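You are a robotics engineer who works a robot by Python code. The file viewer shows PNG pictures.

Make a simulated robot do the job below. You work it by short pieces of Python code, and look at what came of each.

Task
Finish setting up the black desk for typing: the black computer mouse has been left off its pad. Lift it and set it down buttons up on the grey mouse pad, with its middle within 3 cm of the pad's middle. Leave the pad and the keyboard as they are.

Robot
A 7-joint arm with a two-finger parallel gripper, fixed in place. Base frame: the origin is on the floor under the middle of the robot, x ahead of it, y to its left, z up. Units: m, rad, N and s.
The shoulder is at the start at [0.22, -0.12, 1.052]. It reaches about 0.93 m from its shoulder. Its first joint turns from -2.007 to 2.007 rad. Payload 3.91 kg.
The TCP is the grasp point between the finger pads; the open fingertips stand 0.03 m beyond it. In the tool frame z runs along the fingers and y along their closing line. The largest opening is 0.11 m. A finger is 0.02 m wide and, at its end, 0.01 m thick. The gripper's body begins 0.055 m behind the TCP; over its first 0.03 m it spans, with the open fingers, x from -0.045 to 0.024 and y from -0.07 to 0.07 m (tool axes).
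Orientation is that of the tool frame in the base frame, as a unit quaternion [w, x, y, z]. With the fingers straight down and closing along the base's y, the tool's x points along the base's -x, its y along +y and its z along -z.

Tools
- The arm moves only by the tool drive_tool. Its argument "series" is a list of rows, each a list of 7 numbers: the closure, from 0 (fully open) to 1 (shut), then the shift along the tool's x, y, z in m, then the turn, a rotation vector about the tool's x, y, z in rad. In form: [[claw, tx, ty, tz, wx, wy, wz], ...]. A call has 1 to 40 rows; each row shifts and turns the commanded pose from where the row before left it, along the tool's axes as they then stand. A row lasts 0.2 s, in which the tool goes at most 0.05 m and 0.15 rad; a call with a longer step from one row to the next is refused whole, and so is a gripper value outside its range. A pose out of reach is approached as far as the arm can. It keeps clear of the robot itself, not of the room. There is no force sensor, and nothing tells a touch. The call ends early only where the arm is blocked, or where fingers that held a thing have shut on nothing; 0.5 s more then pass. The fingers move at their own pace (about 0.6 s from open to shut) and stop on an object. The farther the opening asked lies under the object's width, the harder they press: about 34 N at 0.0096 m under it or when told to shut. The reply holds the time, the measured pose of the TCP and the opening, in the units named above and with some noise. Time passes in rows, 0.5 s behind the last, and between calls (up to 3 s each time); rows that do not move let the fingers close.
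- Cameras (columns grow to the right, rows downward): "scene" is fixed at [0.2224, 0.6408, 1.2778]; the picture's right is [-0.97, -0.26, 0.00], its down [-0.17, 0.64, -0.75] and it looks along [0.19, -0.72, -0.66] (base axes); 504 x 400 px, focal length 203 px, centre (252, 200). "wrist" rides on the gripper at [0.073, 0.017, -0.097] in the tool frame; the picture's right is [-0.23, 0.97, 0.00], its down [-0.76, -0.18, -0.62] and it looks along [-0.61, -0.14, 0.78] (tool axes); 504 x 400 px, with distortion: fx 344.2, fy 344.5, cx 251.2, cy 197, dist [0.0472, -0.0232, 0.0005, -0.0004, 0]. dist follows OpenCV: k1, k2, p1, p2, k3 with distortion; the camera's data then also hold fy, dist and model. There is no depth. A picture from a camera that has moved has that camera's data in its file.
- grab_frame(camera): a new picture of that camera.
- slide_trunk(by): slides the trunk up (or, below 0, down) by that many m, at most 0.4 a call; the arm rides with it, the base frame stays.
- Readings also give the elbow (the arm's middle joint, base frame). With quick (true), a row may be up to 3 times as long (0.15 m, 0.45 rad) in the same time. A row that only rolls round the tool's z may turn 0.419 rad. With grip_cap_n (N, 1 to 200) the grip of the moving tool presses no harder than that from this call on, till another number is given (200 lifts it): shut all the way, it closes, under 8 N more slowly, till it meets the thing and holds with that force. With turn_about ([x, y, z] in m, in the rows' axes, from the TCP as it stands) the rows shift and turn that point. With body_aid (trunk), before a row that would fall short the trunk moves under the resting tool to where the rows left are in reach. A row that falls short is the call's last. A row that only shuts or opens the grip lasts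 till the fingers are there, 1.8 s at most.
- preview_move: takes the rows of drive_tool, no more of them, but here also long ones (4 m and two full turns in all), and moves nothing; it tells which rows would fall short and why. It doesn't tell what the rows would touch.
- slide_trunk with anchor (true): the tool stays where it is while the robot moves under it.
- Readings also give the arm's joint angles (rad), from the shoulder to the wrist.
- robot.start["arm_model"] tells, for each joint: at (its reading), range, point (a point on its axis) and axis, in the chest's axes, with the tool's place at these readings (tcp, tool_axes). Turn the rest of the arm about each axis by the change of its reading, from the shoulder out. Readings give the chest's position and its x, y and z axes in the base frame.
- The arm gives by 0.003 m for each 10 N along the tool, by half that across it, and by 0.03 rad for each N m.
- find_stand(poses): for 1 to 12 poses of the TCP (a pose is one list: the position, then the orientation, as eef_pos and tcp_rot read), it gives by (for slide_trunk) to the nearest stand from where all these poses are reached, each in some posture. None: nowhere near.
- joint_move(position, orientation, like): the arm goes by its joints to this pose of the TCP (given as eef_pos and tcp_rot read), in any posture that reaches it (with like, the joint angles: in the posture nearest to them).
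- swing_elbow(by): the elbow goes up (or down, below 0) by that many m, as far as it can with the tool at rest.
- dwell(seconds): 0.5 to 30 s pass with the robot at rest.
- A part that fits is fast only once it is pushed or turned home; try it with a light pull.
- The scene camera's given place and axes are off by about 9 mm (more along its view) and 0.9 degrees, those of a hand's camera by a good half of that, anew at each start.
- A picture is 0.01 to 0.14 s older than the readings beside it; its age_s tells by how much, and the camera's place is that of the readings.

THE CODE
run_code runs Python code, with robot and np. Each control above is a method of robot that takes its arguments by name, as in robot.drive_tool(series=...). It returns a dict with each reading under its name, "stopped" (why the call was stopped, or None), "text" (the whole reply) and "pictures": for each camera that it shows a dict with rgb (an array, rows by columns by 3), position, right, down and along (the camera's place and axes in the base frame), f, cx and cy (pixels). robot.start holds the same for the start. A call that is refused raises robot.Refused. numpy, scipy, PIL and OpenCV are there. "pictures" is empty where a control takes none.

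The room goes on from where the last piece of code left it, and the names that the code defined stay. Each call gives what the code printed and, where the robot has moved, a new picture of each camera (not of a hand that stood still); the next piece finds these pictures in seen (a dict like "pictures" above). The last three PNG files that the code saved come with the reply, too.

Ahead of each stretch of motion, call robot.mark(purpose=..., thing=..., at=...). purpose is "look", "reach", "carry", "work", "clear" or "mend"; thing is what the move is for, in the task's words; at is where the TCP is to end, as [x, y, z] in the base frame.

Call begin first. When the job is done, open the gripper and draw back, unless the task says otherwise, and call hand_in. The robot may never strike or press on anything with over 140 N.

Request:
begin()

```text
The code runs in /workdir/runs/start0.
time_s: 0.0
eef_pos: [0.6578, -0.1145, 1.025]
tcp_rot: [0.0, 0.0, 1.0, 0.0]
grip_width: 0.1099
joint angles: [0.017, 0.288, 0.037, 1.936, -0.014, 0.918, 0.028]
elbow: [0.3633, -0.1214, 1.4076]
trunk travel left (down, up): [-0.627, 0.363]
chest position: [0.2214, -0.0015, 1.0513]
chest axes: [[1.0, -0.0002, -0.0009], [0.0002, 1.0, 0.0005], [0.0009, -0.0005, 1.0]]
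at 0 s; pictures: scene, wrist
```

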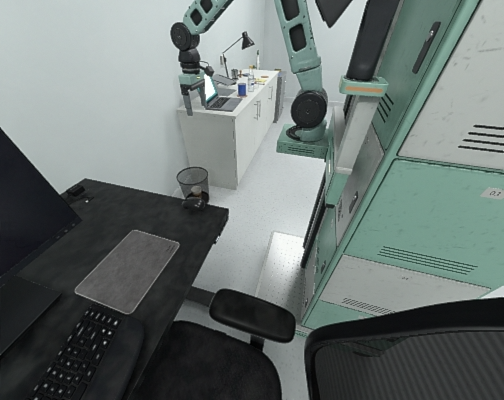

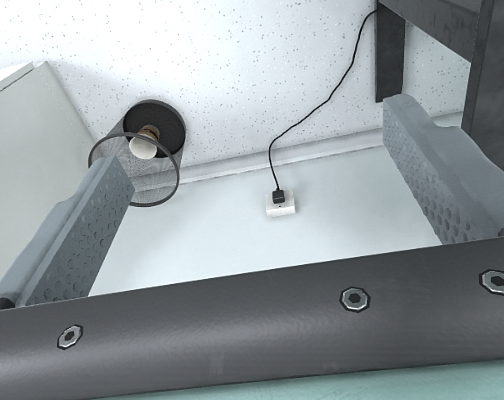

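```python
from PIL import Image
import cv2
print({k:(v if k!='pictures' else None) for k,v in robot.start.items()})
P=robot.start['pictures']
for k,v in P.items():
    print(k,{a:b for a,b in v.items() if a!='rgb'})
im=Image.fromarray(P['scene']['rgb'])
im.resize((1512,1200),Image.LANCZOS).save('s_full.png')
im.crop((160,160,250,240)).resize((1080,960),Image.BICUBIC).save('s_mouse.png')
```

```text
{'stopped': None, 'text': 'time_s: 0.0\neef_pos: [0.6578, -0.1145, 1.025]\ntcp_rot: [0.0, 0.0, 1.0, 0.0]\ngrip_width: 0.1099\njoint angles: [0.017, 0.288, 0.037, 1.936, -0.014, 0.918, 0.028]\nelbow: [0.3633, -0.1214, 1.4076]\ntrunk travel left (down, up): [-0.627, 0.363]\nchest position: [0.2214, -0.0015, 1.0513]\nchest axes: [[1.0, -0.0002, -0.0009], [0.0002, 1.0, 0.0005], [0.0009, -0.0005, 1.0]]', 'time_s': 0.0, 'eef_pos': [0.6578, -0.1145, 1.025], 'tcp_rot': [0.0, 0.0, 1.0, 0.0], 'grip_width': 0.1099, 'joint angles': [0.017, 0.288, 0.037, 1.936, -0.014, 0.918, 0.028], 'elbow': [0.3633, -0.1214, 1.4076], 'trunk travel left (down, up)': [-0.627, 0.363], 'chest position': [0.2214, -0.0015, 1.0513], 'chest axes': [[1.0, -0.0002, -0.0009], [0.0002, 1.0, 0.0005], [0.0009, -0.0005, 1.0]], 'pictures': None, 'arm_model': {'at': [0.0171, 0.28868, 0.03718, 1.9354, -0.01414, 0.91752, 0.0274], 'range': [[-1.95477, 1.95477], [-0.31416, 2.70526], [-2.56563, 2.56563], [0.03491, 2.56563], [-2.86234, 2.86234], [-2.00713, 2.00713], [-3.00197, 3.00197]], 'point': [[-0.0009, -0.1195, -0.0995], [-0.001, -0.1195, 0.0005], [0.0315, -0.12, 0.1102], [0.1438, -0.1204, 0.3556], [0.2529, -0.118, 0.3201], [0.4357, -0.1132, 0.1804], [0.4358, -0.1132, 0.1104]], 'axis': [[0.0009, -0.0005, -1.0], [0.017, 0.9999, -0.0005], [0.2839, -0.0044, 0.9589], [-0.0186, 0.9998, 0.0101], [0.7944, 0.0209, -0.607], [-0.0272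, 0.9996, -0.0012], [0.0011, -0.0012, -1.0]], 'slides': [False, False, False, False, False, False, False], 'tcp': [0.4359, -0.1134, -0.0246], 'tool_axes': [[-1.0, 0.0002, -0.0011], [0.0002, 1.0, -0.0012], [0.0011, -0.0012, -1.0]]}}
scene {'position': array([0.2224, 0.6408, 1.2778]), 'right': array([-0.9662, -0.2577,  0.    ]), 'down': array([-0.1713,  0.6423, -0.7471]), 'along': array([ 0.1925, -0.7218, -0.6647]), 'f': 203.2, 'cx': 252.0, 'cy': 200.0, 'age_s': 0.108}
wrist {'position': array([ 0.5839, -0.0955,  1.1241]), 'right': array([ 0.2275,  0.9738, -0.0011]), 'down': array([ 0.7617, -0.1772,  0.6233]), 'along': array([ 0.6067, -0.1426, -0.7821]), 'f': 344.2, 'cx': 251.2, 'cy': 197.0, 'fy': 344.5, 'dist': array([ 0.0472, -0.0232,  0.0005, -0.0004,  0.    ]), 'model': 'radial', 'age_s': 0.042}
at 0 s; pictures: s_full.png, s_mouse.png
```

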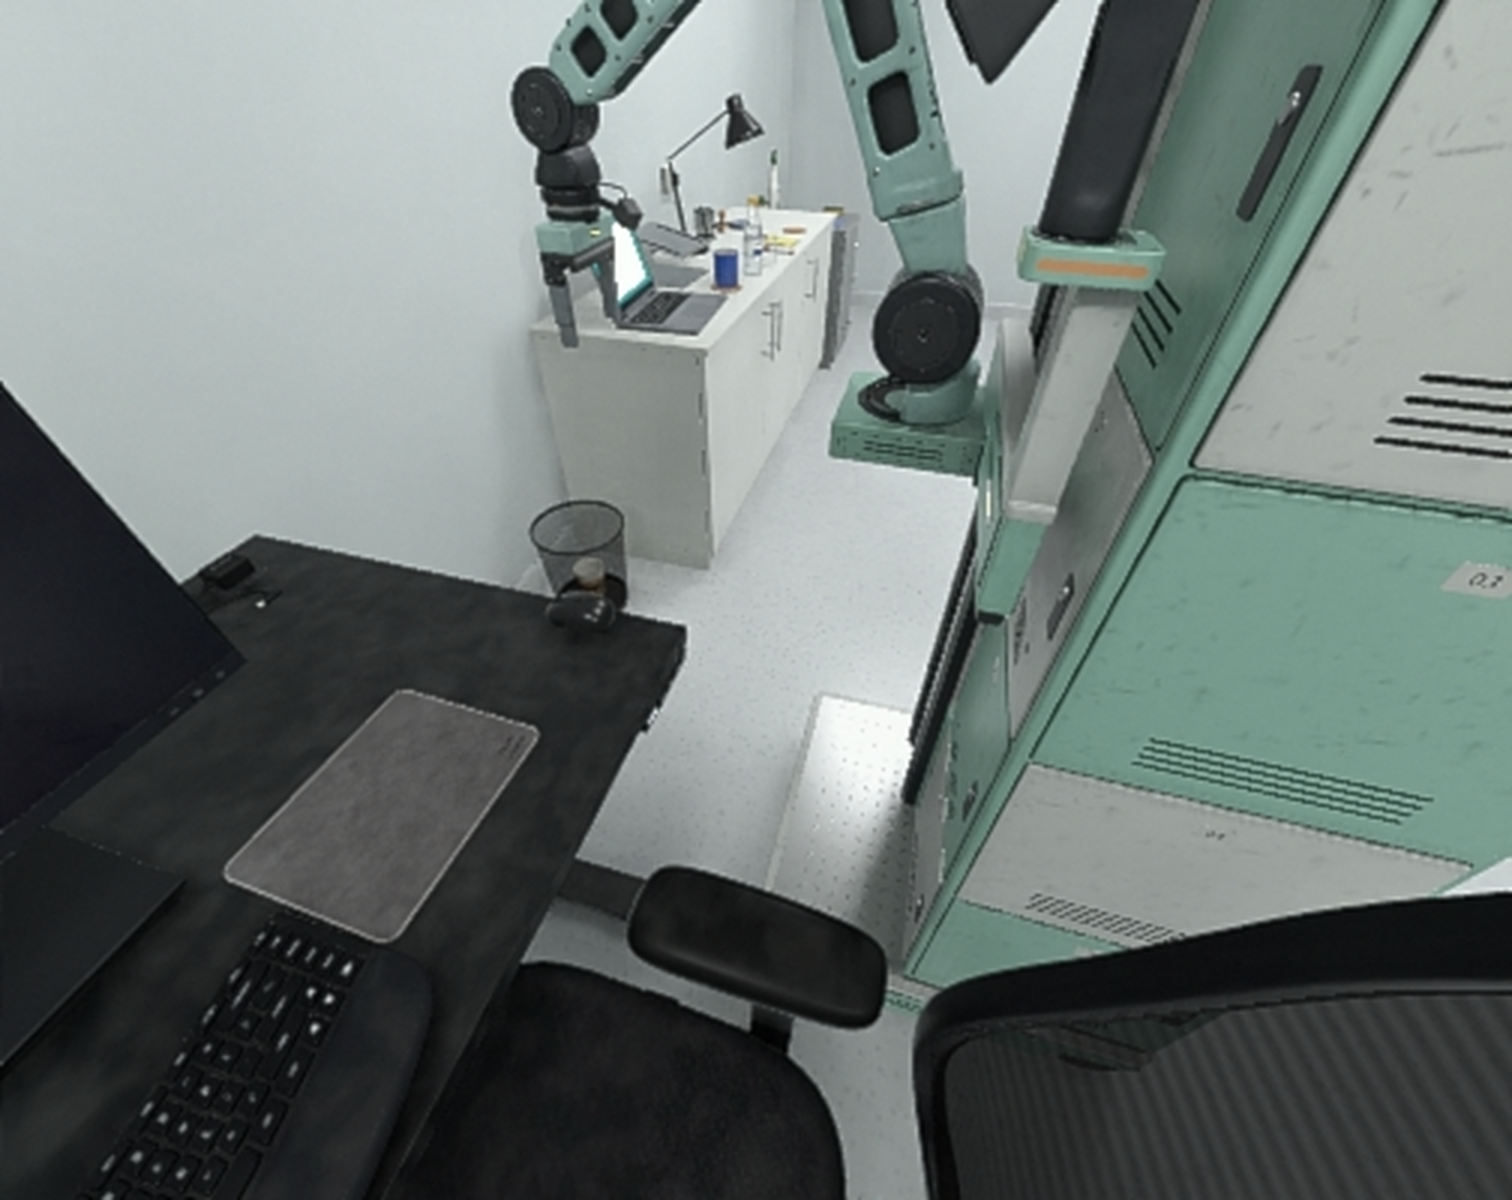

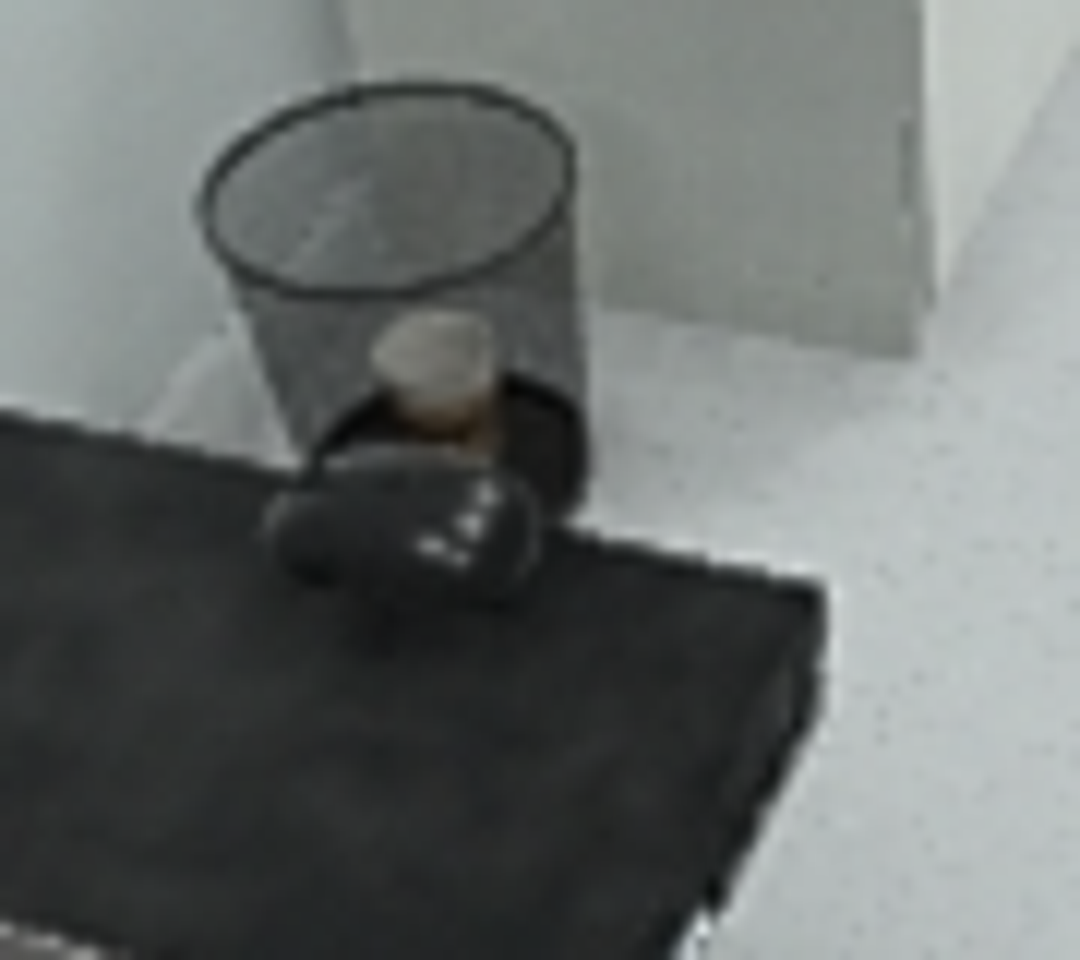

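```python
from scipy.spatial.transform import Rotation as Rot
def avg(cam,n=8):
    fr=[robot.grab_frame(camera=cam)['pictures'][cam] for _ in range(n)]
    p=dict(fr[-1]); p['rgb']=np.mean([f['rgb'].astype(float) for f in fr],0)
    for k in ['position','right','down','along']: p[k]=np.mean([f[k] for f in fr],0)
    return p
def ray(p,u,v):
    if 'dist' in p:
        K=np.array([[p['f'],0,p['cx']],[0,p['fy'],p['cy']],[0,0,1]])
        x,y=cv2.undistortPoints(np.array([[[u,v]]],float),K,np.array(p['dist']))[0,0]
    else: x,y=(u-p['cx'])/p['f'],(v-p['cy'])/p['f']
    d=p['along']+x*p['right']+y*p['down']; return d/np.linalg.norm(d)
def onz(p,u,v,z):
    d=ray(p,u,v); return p['position']+d*(z-p['position'][2])/d[2]
def proj(p,X):
    X=np.atleast_2d(X)-p['position']; c=np.stack([X@p['right'],X@p['down'],X@p['along']],1)
    K=np.array([[p['f'],0,p['cx']],[0,p.get('fy',p['f']),p['cy']],[0,0,1]])
    return cv2.projectPoints(c,np.zeros(3),np.zeros(3),K,np.array(p.get('dist',np.zeros(5)),float))[0][:,0]
def show(p,name,box=None,s=3,gam=0.55):
    a=(255*(np.clip(p['rgb'],0,255)/255.)**gam).astype(np.uint8); im=Image.fromarray(a)
    if box: im=im.crop(box)
    im.resize((im.width*s,im.height*s),Image.BICUBIC).save(name)
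S0=avg('scene'); W0=avg('wrist')
show(S0,'a.png',(0,150,260,400),5); show(S0,'b.png',(170,180,235,225),16); show(W0,'c.png',None,3,0.7)
for z in [.68,.72,.75,.8]:
    print(z,[onz(S0,u,v,z).round(3)[:2] for u,v in [(194,206),(228.5,209),(85,178),(134,229),(181,242.5),(130,316),(73,292)]])
print(proj(S0,[[.6578,-.1145+.06,.995],[.6578,-.1145-.06,.995]]))
```

```text
0.68 [array([0.626, 0.093]), array([0.477, 0.072]), array([1.252, 0.047]), array([0.788, 0.268]), array([0.582, 0.279]), array([0.592, 0.531]), array([0.798, 0.519])]
0.72 [array([0.599, 0.13 ]), array([0.46, 0.11]), array([1.183, 0.087]), array([0.75 , 0.293]), array([0.558, 0.303]), array([0.567, 0.538]), array([0.76 , 0.527])]
0.75 [array([0.578, 0.157]), array([0.447, 0.139]), array([1.131, 0.117]), array([0.721, 0.312]), array([0.54 , 0.321]), array([0.549, 0.544]), array([0.731, 0.533])]
0.8 [array([0.545, 0.203]), array([0.426, 0.186]), array([1.045, 0.166]), array([0.674, 0.343]), array([0.51 , 0.351]), array([0.518, 0.553]), array([0.683, 0.544])]
[[188.56929441 118.60662801]
 [202.26011195 108.59602339]]
at 0 s; pictures: a.png, b.png, c.png
```

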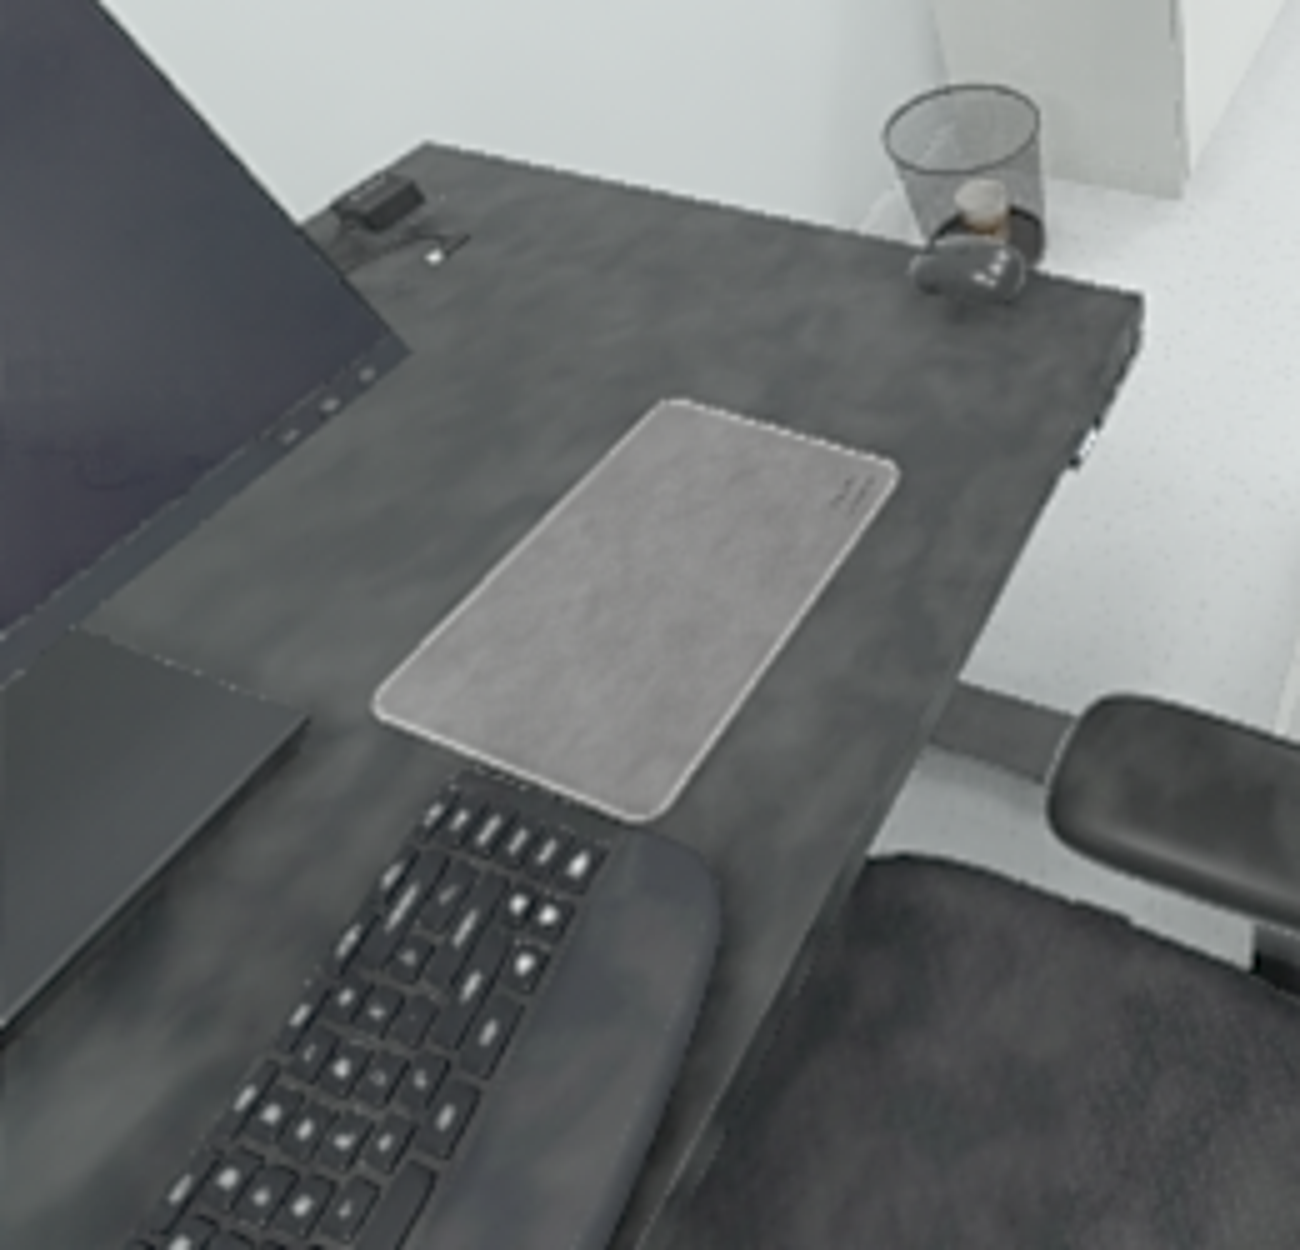

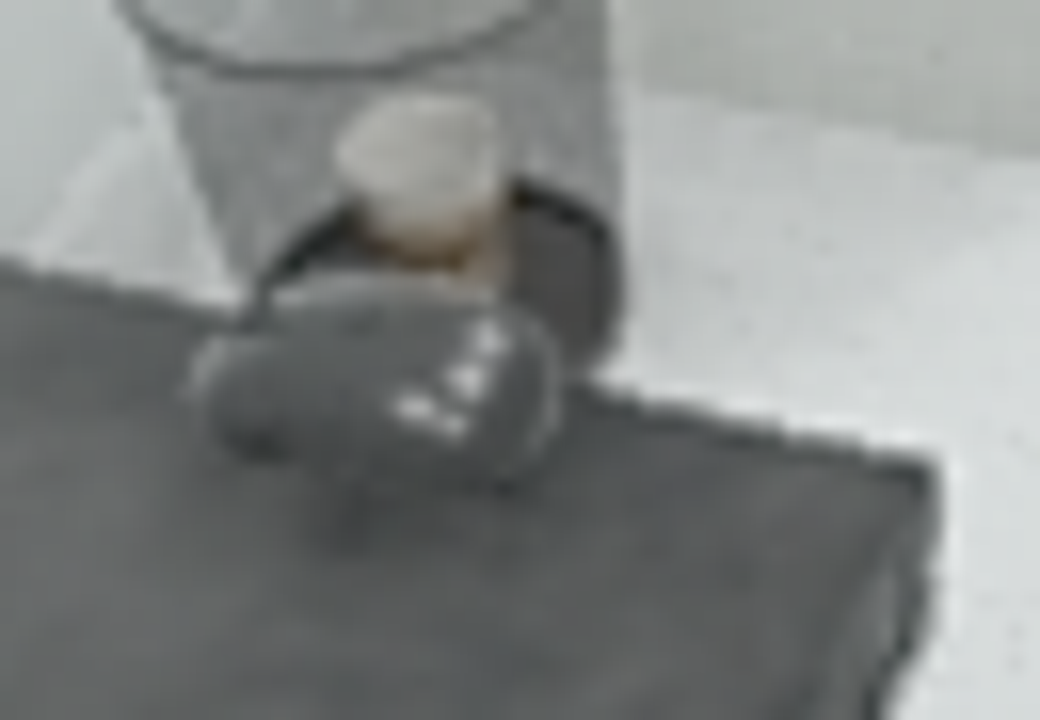

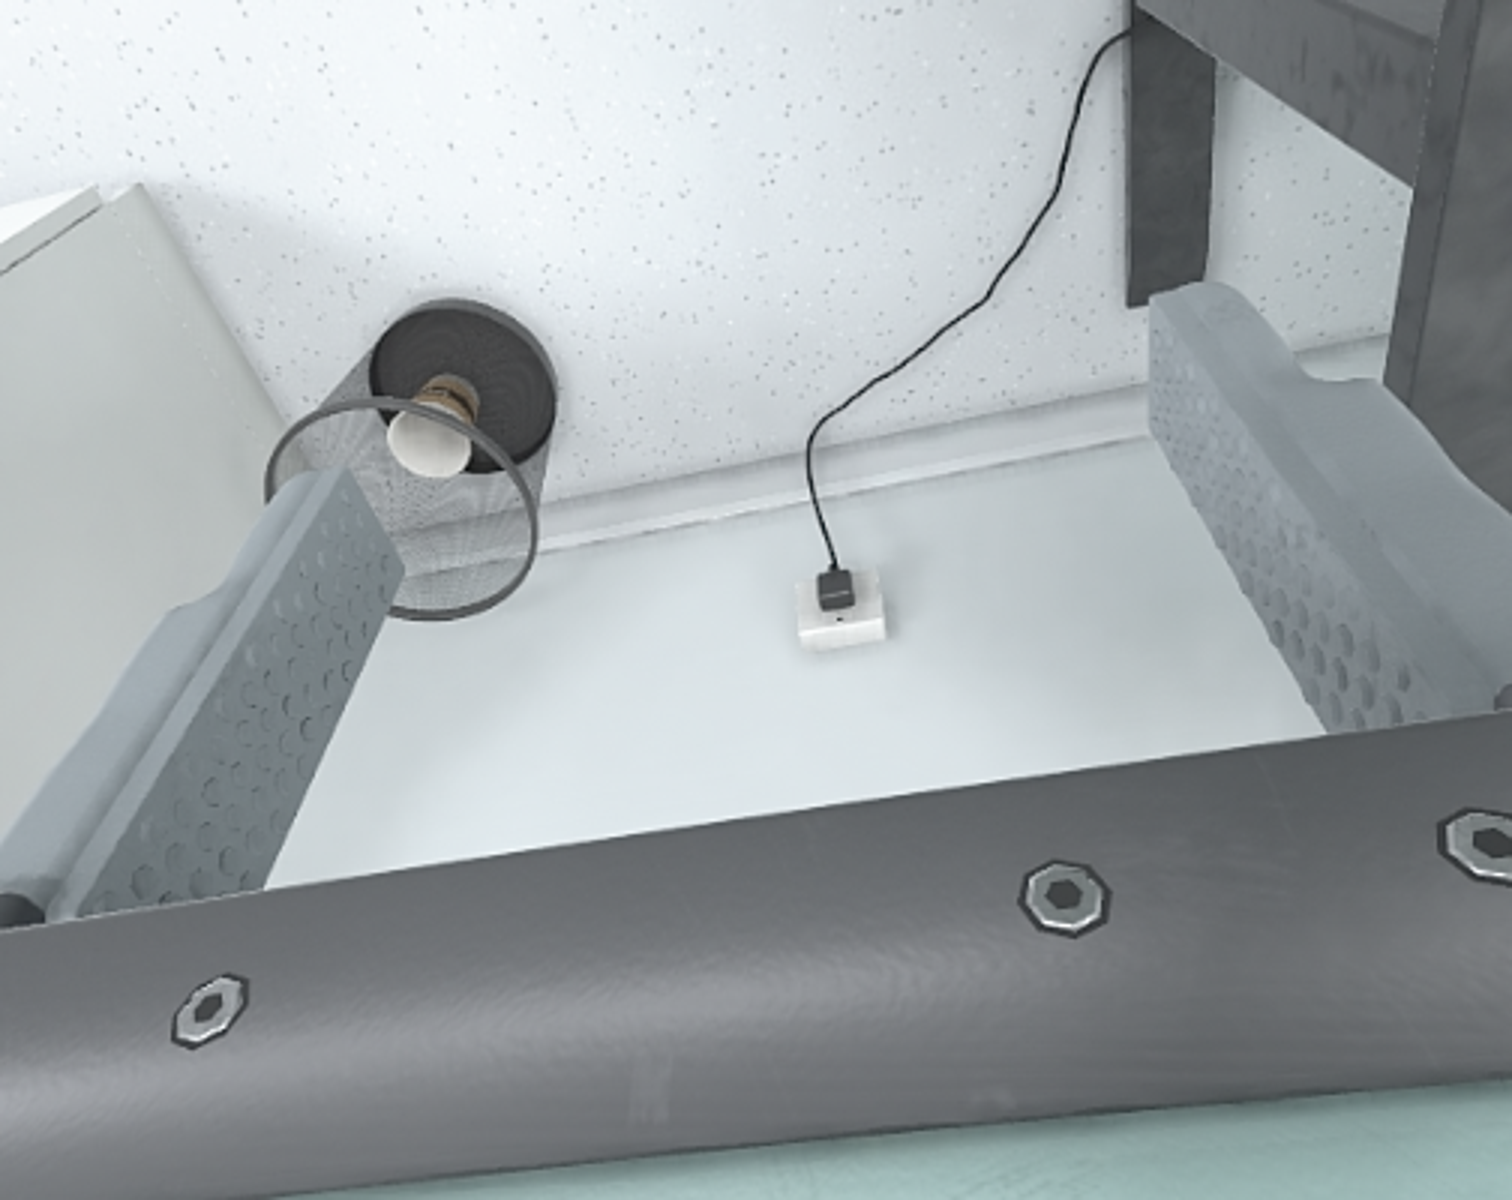

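```python
for z in [.68,.70,.72,.74,.76,.78,.8]:
    print(z,[onz(W0,u/3,v/3,z).round(3)[:2] for u,v in [(1478,2),(1413,400)]],[onz(S0,u,v,z).round(3)[:2] for u,v in [(228.5,209),(170,196.3),(85.5,178.3)]])
def tri(obs):
    A=np.zeros((3,3));b=np.zeros(3)
    for p,u,v in obs:
        d=ray(p,u,v);M=np.eye(3)-np.outer(d,d);A+=M;b+=M@p['position']
    X=np.linalg.solve(A,b);return X,[ (proj(p,X)[0]-[u,v]).round(1) for p,u,v in obs]
print(tri([(W0,430/3,440/3),(S0,196.3,189.8)]))
print(tri([(W0,138/3,184/3),(S0,236.5,189.5)]))
show(S0,'b.png',(160,50,230,130),14,0.8)
```

```text
0.68 [array([0.717, 0.15 ]), array([0.887, 0.153])] [array([0.477, 0.072]), array([0.76 , 0.063]), array([1.247, 0.049])]
0.7 [array([0.711, 0.139]), array([0.873, 0.142])] [array([0.468, 0.091]), array([0.742, 0.082]), array([1.213, 0.069])]
0.72 [array([0.705, 0.128]), array([0.859, 0.131])] [array([0.46, 0.11]), array([0.724, 0.101]), array([1.178, 0.088])]
0.74 [array([0.699, 0.117]), array([0.846, 0.12 ])] [array([0.451, 0.129]), array([0.706, 0.121]), array([1.144, 0.108])]
0.76 [array([0.693, 0.106]), array([0.832, 0.109])] [array([0.443, 0.148]), array([0.688, 0.14 ]), array([1.11 , 0.128])]
0.78 [array([0.687, 0.095]), array([0.818, 0.097])] [array([0.434, 0.167]), array([0.67, 0.16]), array([1.076, 0.148])]
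0.8 [array([0.681, 0.084]), array([0.805, 0.086])] [array([0.426, 0.186]), array([0.652, 0.179]), array([1.041, 0.168])]
(array([ 1.03728312, -0.5483531 ,  0.18612081]), [array([-0.8, -1. ]), array([-0.4, -0. ])])
(array([ 0.75646671, -0.75700791,  0.08246761]), [array([-3.6, -2.9]), array([-1.1,  0.2])])
at 0 s; pictures: b.png
```

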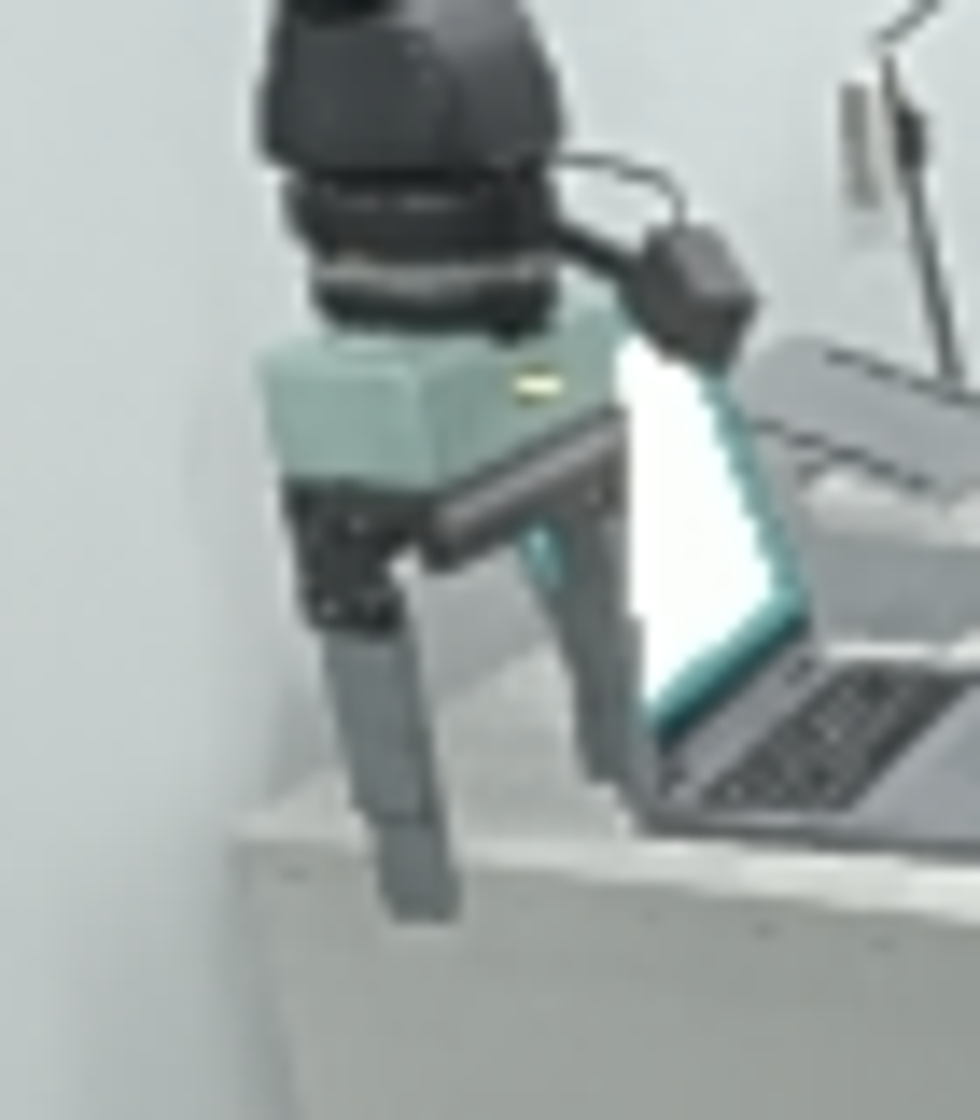

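```python
def q2R(q): return Rot.from_quat([q[1],q[2],q[3],q[0]])
R0=q2R([0,0,1,0])
def Ryaw(a): return Rot.from_euler('z',a)*R0
cur={'p':np.array(robot.start['eef_pos']),'R':R0}
def rows_for(poses,claws):
    p,R=cur['p'],cur['R'];rows=[]
    for (p2,R2),c in zip(poses,claws):
        rows.append([float(c),*map(float,R.inv().apply(p2-p)),*map(float,(R.inv()*R2).as_rotvec())]);p,R=p2,R2
    return rows
def bez(ctrl,R1,n):
    ctrl=[cur['p']]+[np.array(c,float) for c in ctrl]
    def B(t):
        c=list(ctrl)
        while len(c)>1:c=[a*(1-t)+b*t for a,b in zip(c,c[1:])]
        return c[0]
    ts=np.linspace(0,1,400);pts=np.array([B(t) for t in ts]);L=np.r_[0,np.cumsum(np.linalg.norm(np.diff(pts,axis=0),axis=1))]
    rv=(cur['R'].inv()*R1).as_rotvec();out=[]
    for i in range(1,n+1):
        s=i/n;s=3*s*s-2*s**3
        out.append((B(np.interp(s*L[-1],L,ts)),cur['R']*Rot.from_rotvec(rv*s)))
    return out
def go(poses,claws,**kw):
    if np.isscalar(claws):claws=[claws]*len(poses)
    r=robot.drive_tool(series=rows_for(poses,claws),**kw)
    cur['p'],cur['R']=poses[-1];print(r['text']);return r
print(robot.find_stand(poses=[[.6,.15,.76,0,0,1,0],[.66,.43,.76,0,0,1,0],[.66,.43,.9,0,0,1,0]])['text'])
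ps=bez([[.555,.145,.875]],R0,11)
print(robot.preview_move(series=rows_for(ps,[0]*11))['text'])
```

```text
by: None
every row is in reach
at 0 s; pictures: scene, wrist
```

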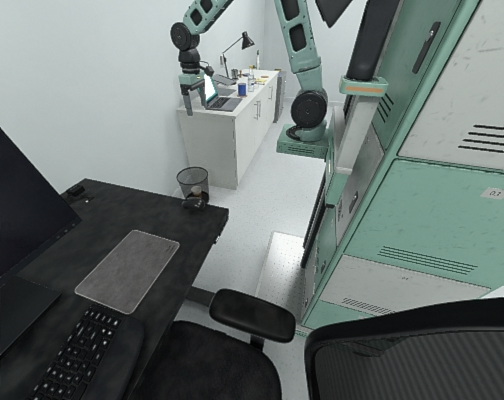

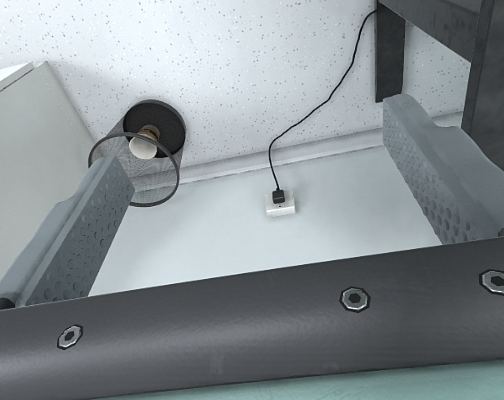

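```python
def R2q(R): x,y,z,w=R.as_quat(); return [float(w),float(x),float(y),float(z)]
for z in [.715,.725,.735]:
    c=np.array([onz(S0,u-1.5,v+3.2,z) for u,v in [(133,228.5),(181,242),(129.5,315.5),(72.5,291.5)]]);print(z,c.round(3)[:,:2].tolist(),c.mean(0).round(3),onz(S0,193-1.5,203.5+3.2,z+.018).round(3))
for P_ in [[.6,.15,.76],[.66,.43,.76],[.66,.43,.85],[.645,.415,.76]]:
    print(P_,robot.find_stand(poses=[P_+[0,0,1,0]])['text'])
for tilt in [0,10,15,20,25,30]:
  for yaw in [0,25,50]:
    R=Rot.from_euler('z',yaw,degrees=True)*Rot.from_euler('y',-tilt,degrees=True)*R0
    print(tilt,yaw,robot.find_stand(poses=[[.66,.43,.76]+R2q(R),[.66,.43,.82]+R2q(R)])['text'], '|',robot.preview_move(series=rows_for([(np.array([.66,.43,.76]),R)],[0]))['text'])
```

```text
0.715 [[0.755, 0.303], [0.56, 0.311], [0.571, 0.544], [0.763, 0.534]] [0.662 0.423 0.715] [0.597 0.148 0.733]
0.725 [[0.745, 0.309], [0.554, 0.317], [0.565, 0.546], [0.754, 0.536]] [0.655 0.427 0.725] [0.591 0.157 0.743]
0.735 [[0.736, 0.315], [0.548, 0.323], [0.559, 0.547], [0.744, 0.537]] [0.647 0.431 0.735] [0.584 0.166 0.753]
[0.6, 0.15, 0.76] by: 0.0
[0.66, 0.43, 0.76] by: None
[0.66, 0.43, 0.85] by: None
[0.645, 0.415, 0.76] by: -0.1
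0 0 by: None | every row is in reach
0 25 by: None | every row is in reach
0 50 by: None | every row is in reach
10 0 by: -0.1 | every row is in reach
10 25 by: 0.0 | every row is in reach
10 50 by: 0.0 | every row is in reach
15 0 by: 0.0 | every row is in reach
15 25 by: 0.0 | every row is in reach
15 50 by: 0.0 | every row is in reach
20 0 by: 0.0 | every row is in reach
20 25 by: 0.0 | every row is in reach
20 50 by: 0.0 | every row is in reach
25 0 by: 0.0 | every row is in reach
25 25 by: 0.0 | every row is in reach
25 50 by: 0.0 | every row is in reach
30 0 by: -0.1 | every row is in reach
30 25 by: -0.1 | every row is in reach
30 50 by: -0.1 | every row is in reach
at 0 s; pictures: scene, wrist
```

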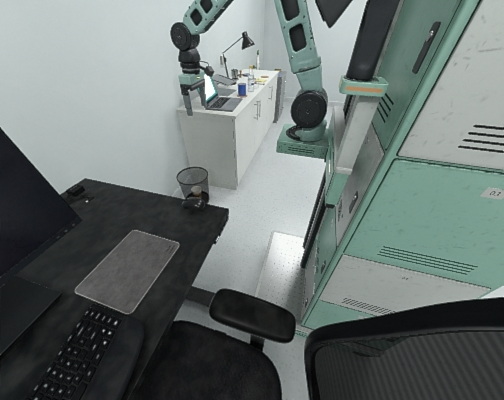

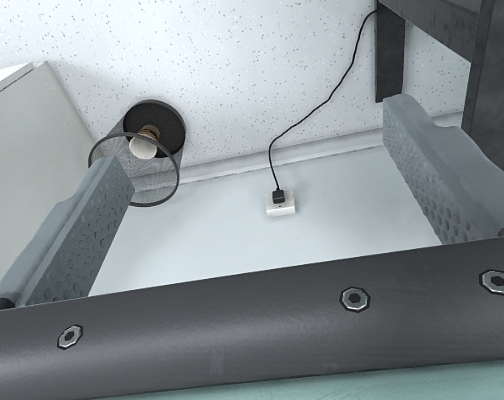

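```python
robot.mark(purpose="reach",thing="black computer mouse",at=[.545,.15,.865])
r=go(bez([[.56,.12,.96],[.545,.15,.865]],R0,12),0)
W1=avg('wrist');S1=avg('scene')
show(W1,'c.png',None,3,0.7)
```

```text
time_s: 3.4
eef_pos: [0.5431, 0.1508, 0.8648]
tcp_rot: [0.0, 0.0, 1.0, 0.0]
grip_width: 0.1099
joint angles: [-0.604, 0.56, 0.112, 2.115, -0.129, 0.473, 0.815]
elbow: [0.4118, 0.0167, 1.3566]
joints allow a turn about the tool's z of: [2.967, -4.712]
trunk travel left (down, up): [-0.627, 0.363]
chest position: [0.2213, -0.001, 1.0513]
chest axes: [[1.0, 0.0001, -0.0009], [-0.0001, 1.0, 0.0001], [0.0009, -0.0001, 1.0]]
at 3 s; pictures: scene, wrist, c.png
```

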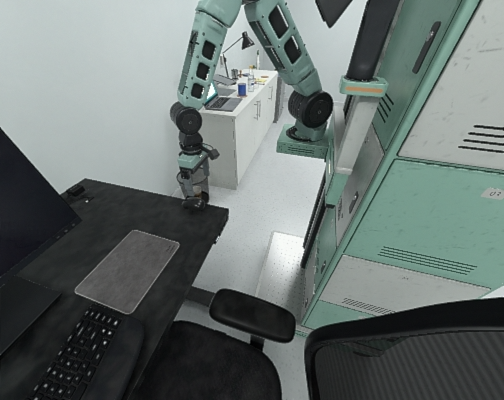

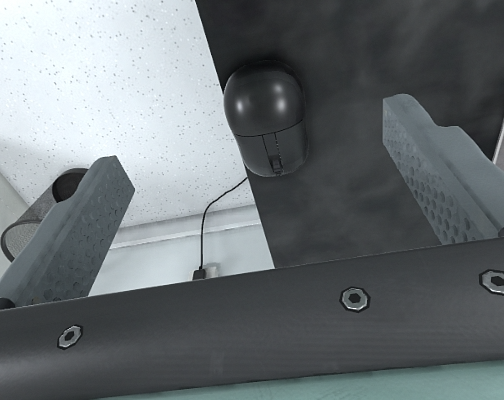

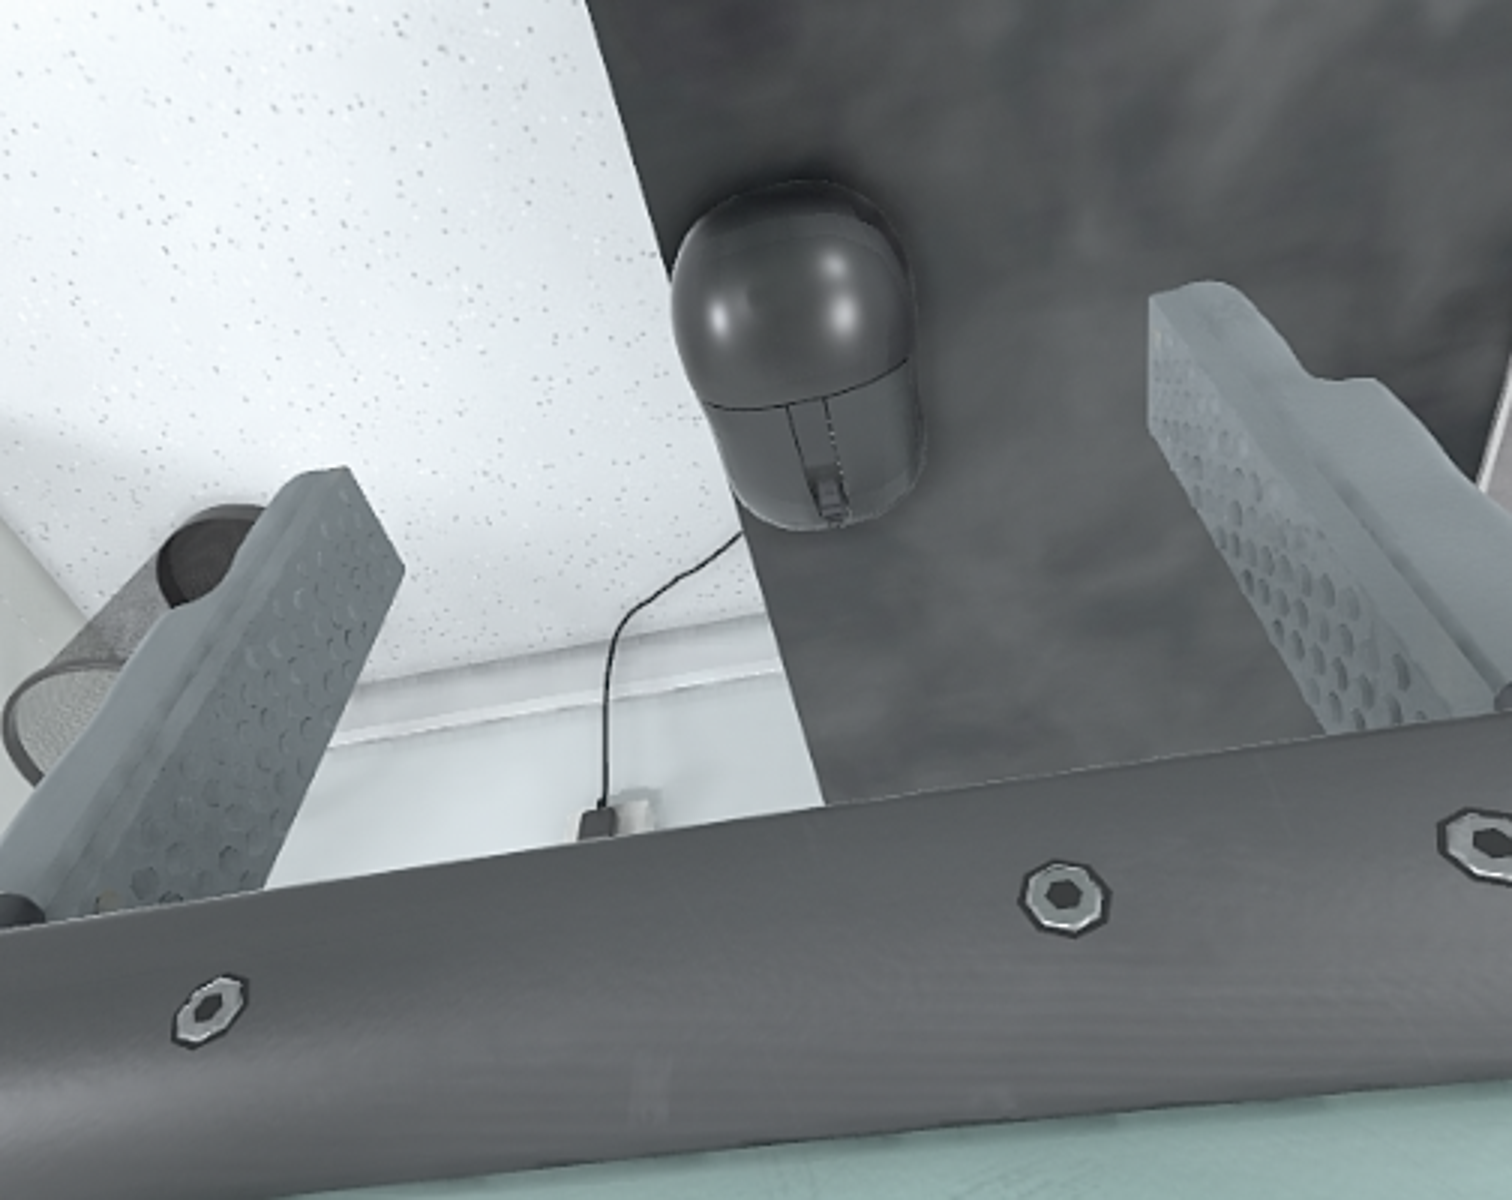

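```python
def edge_pts(p,rows,guess,w=5):
    g=p['rgb'].mean(2);out=[]
    for v in rows:
        u0=int(round(guess(v)));s=g[v,u0-w:u0+w+1];d=np.abs(np.diff(s));i=d.argmax();lo,hi=max(i-1,0),min(i+2,len(d))
        out.append((u0-w+0.5+(d[lo:hi]*np.arange(lo,hi)).sum()/d[lo:hi].sum(),v))
    return np.array(out)
e1=edge_pts(W1,list(range(2,80,6))+list(range(190,262,6)),lambda v:(585+(825-585)*v*3/803)/3)
k1=np.polyfit(e1[:,1],e1[:,0],1)
for z in [.71,.72,.73,.74]:
    print(z,[onz(W0,u/3-.33,v/3,z).round(4)[:2] for u,v in [(1478,2),(1413,400)]],[onz(W1,*e1[i],z).round(4)[:2] for i in [0,12,13,-1]])
print(W1['position'],W0['position'])
for nm,(u,v) in dict(back=(800,180),front=(835,528),l=(672,300),r=(917,310),r2=(925,440),l2=(725,480),seamc=(807,401),wheel=(829,492),seaml=(706,405),seamr=(908,360)).items():
    print(nm,[onz(W1,u/3-.33,v/3-.33,z).round(3)[:2] for z in [.725,.735,.745,.76]])
print('pad',[onz(W1,u/3,v/3,.725).round(3) for u,v in [(1510,365),(1476,480)]])
show(W1,'c.png',(205,45,325,190),8,0.55);show(W0,'a.png',(440,0,504,150),8,0.6);show(S1,'b.png',(160,150,235,225),14)
```

```text
0.71 [array([0.7075, 0.1332]), array([0.8661, 0.1361])] [array([0.5025, 0.1228]), array([0.5493, 0.123 ]), array([0.6584, 0.1234]), array([0.751 , 0.1238])]
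0.72 [array([0.7045, 0.1276]), array([0.8593, 0.1306])] [array([0.5012, 0.1245]), array([0.5462, 0.1247]), array([0.651 , 0.1251]), array([0.7399, 0.1255])]
0.73 [array([0.7015, 0.1221]), array([0.8524, 0.125 ])] [array([0.5   , 0.1263]), array([0.5431, 0.1265]), array([0.6436, 0.1269]), array([0.7288, 0.1272])]
0.74 [array([0.6986, 0.1166]), array([0.8456, 0.1194])] [array([0.4987, 0.1281]), array([0.5399, 0.1282]), array([0.6362, 0.1286]), array([0.7177, 0.129 ])]
[0.4704 0.1675 0.9633] [ 0.5839 -0.0955  1.1241]
back [array([0.543, 0.161]), array([0.54 , 0.161]), array([0.537, 0.161]), array([0.532, 0.162])]
front [array([0.638, 0.151]), array([0.631, 0.152]), array([0.624, 0.153]), array([0.613, 0.154])]
l [array([0.563, 0.125]), array([0.559, 0.127]), array([0.555, 0.129]), array([0.55 , 0.131])]
r [array([0.579, 0.182]), array([0.574, 0.182]), array([0.57 , 0.181]), array([0.563, 0.18 ])]
r2 [array([0.615, 0.18 ]), array([0.609, 0.179]), array([0.603, 0.179]), array([0.594, 0.178])]
l2 [array([0.615, 0.125]), array([0.609, 0.127]), array([0.603, 0.129]), array([0.594, 0.131])]
seamc [array([0.597, 0.152]), array([0.592, 0.152]), array([0.586, 0.153]), array([0.578, 0.154])]
wheel [array([0.625, 0.152]), array([0.619, 0.153]), array([0.612, 0.153]), array([0.603, 0.154])]
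seaml [array([0.592, 0.126]), array([0.587, 0.128]), array([0.582, 0.129]), array([0.574, 0.132])]
seamr [array([0.592, 0.178]), array([0.586, 0.178]), array([0.581, 0.177]), array([0.574, 0.177])]
pad [array([0.627, 0.322, 0.725]), array([0.661, 0.321, 0.725])]
at 3 s; pictures: c.png, a.png, b.png
```

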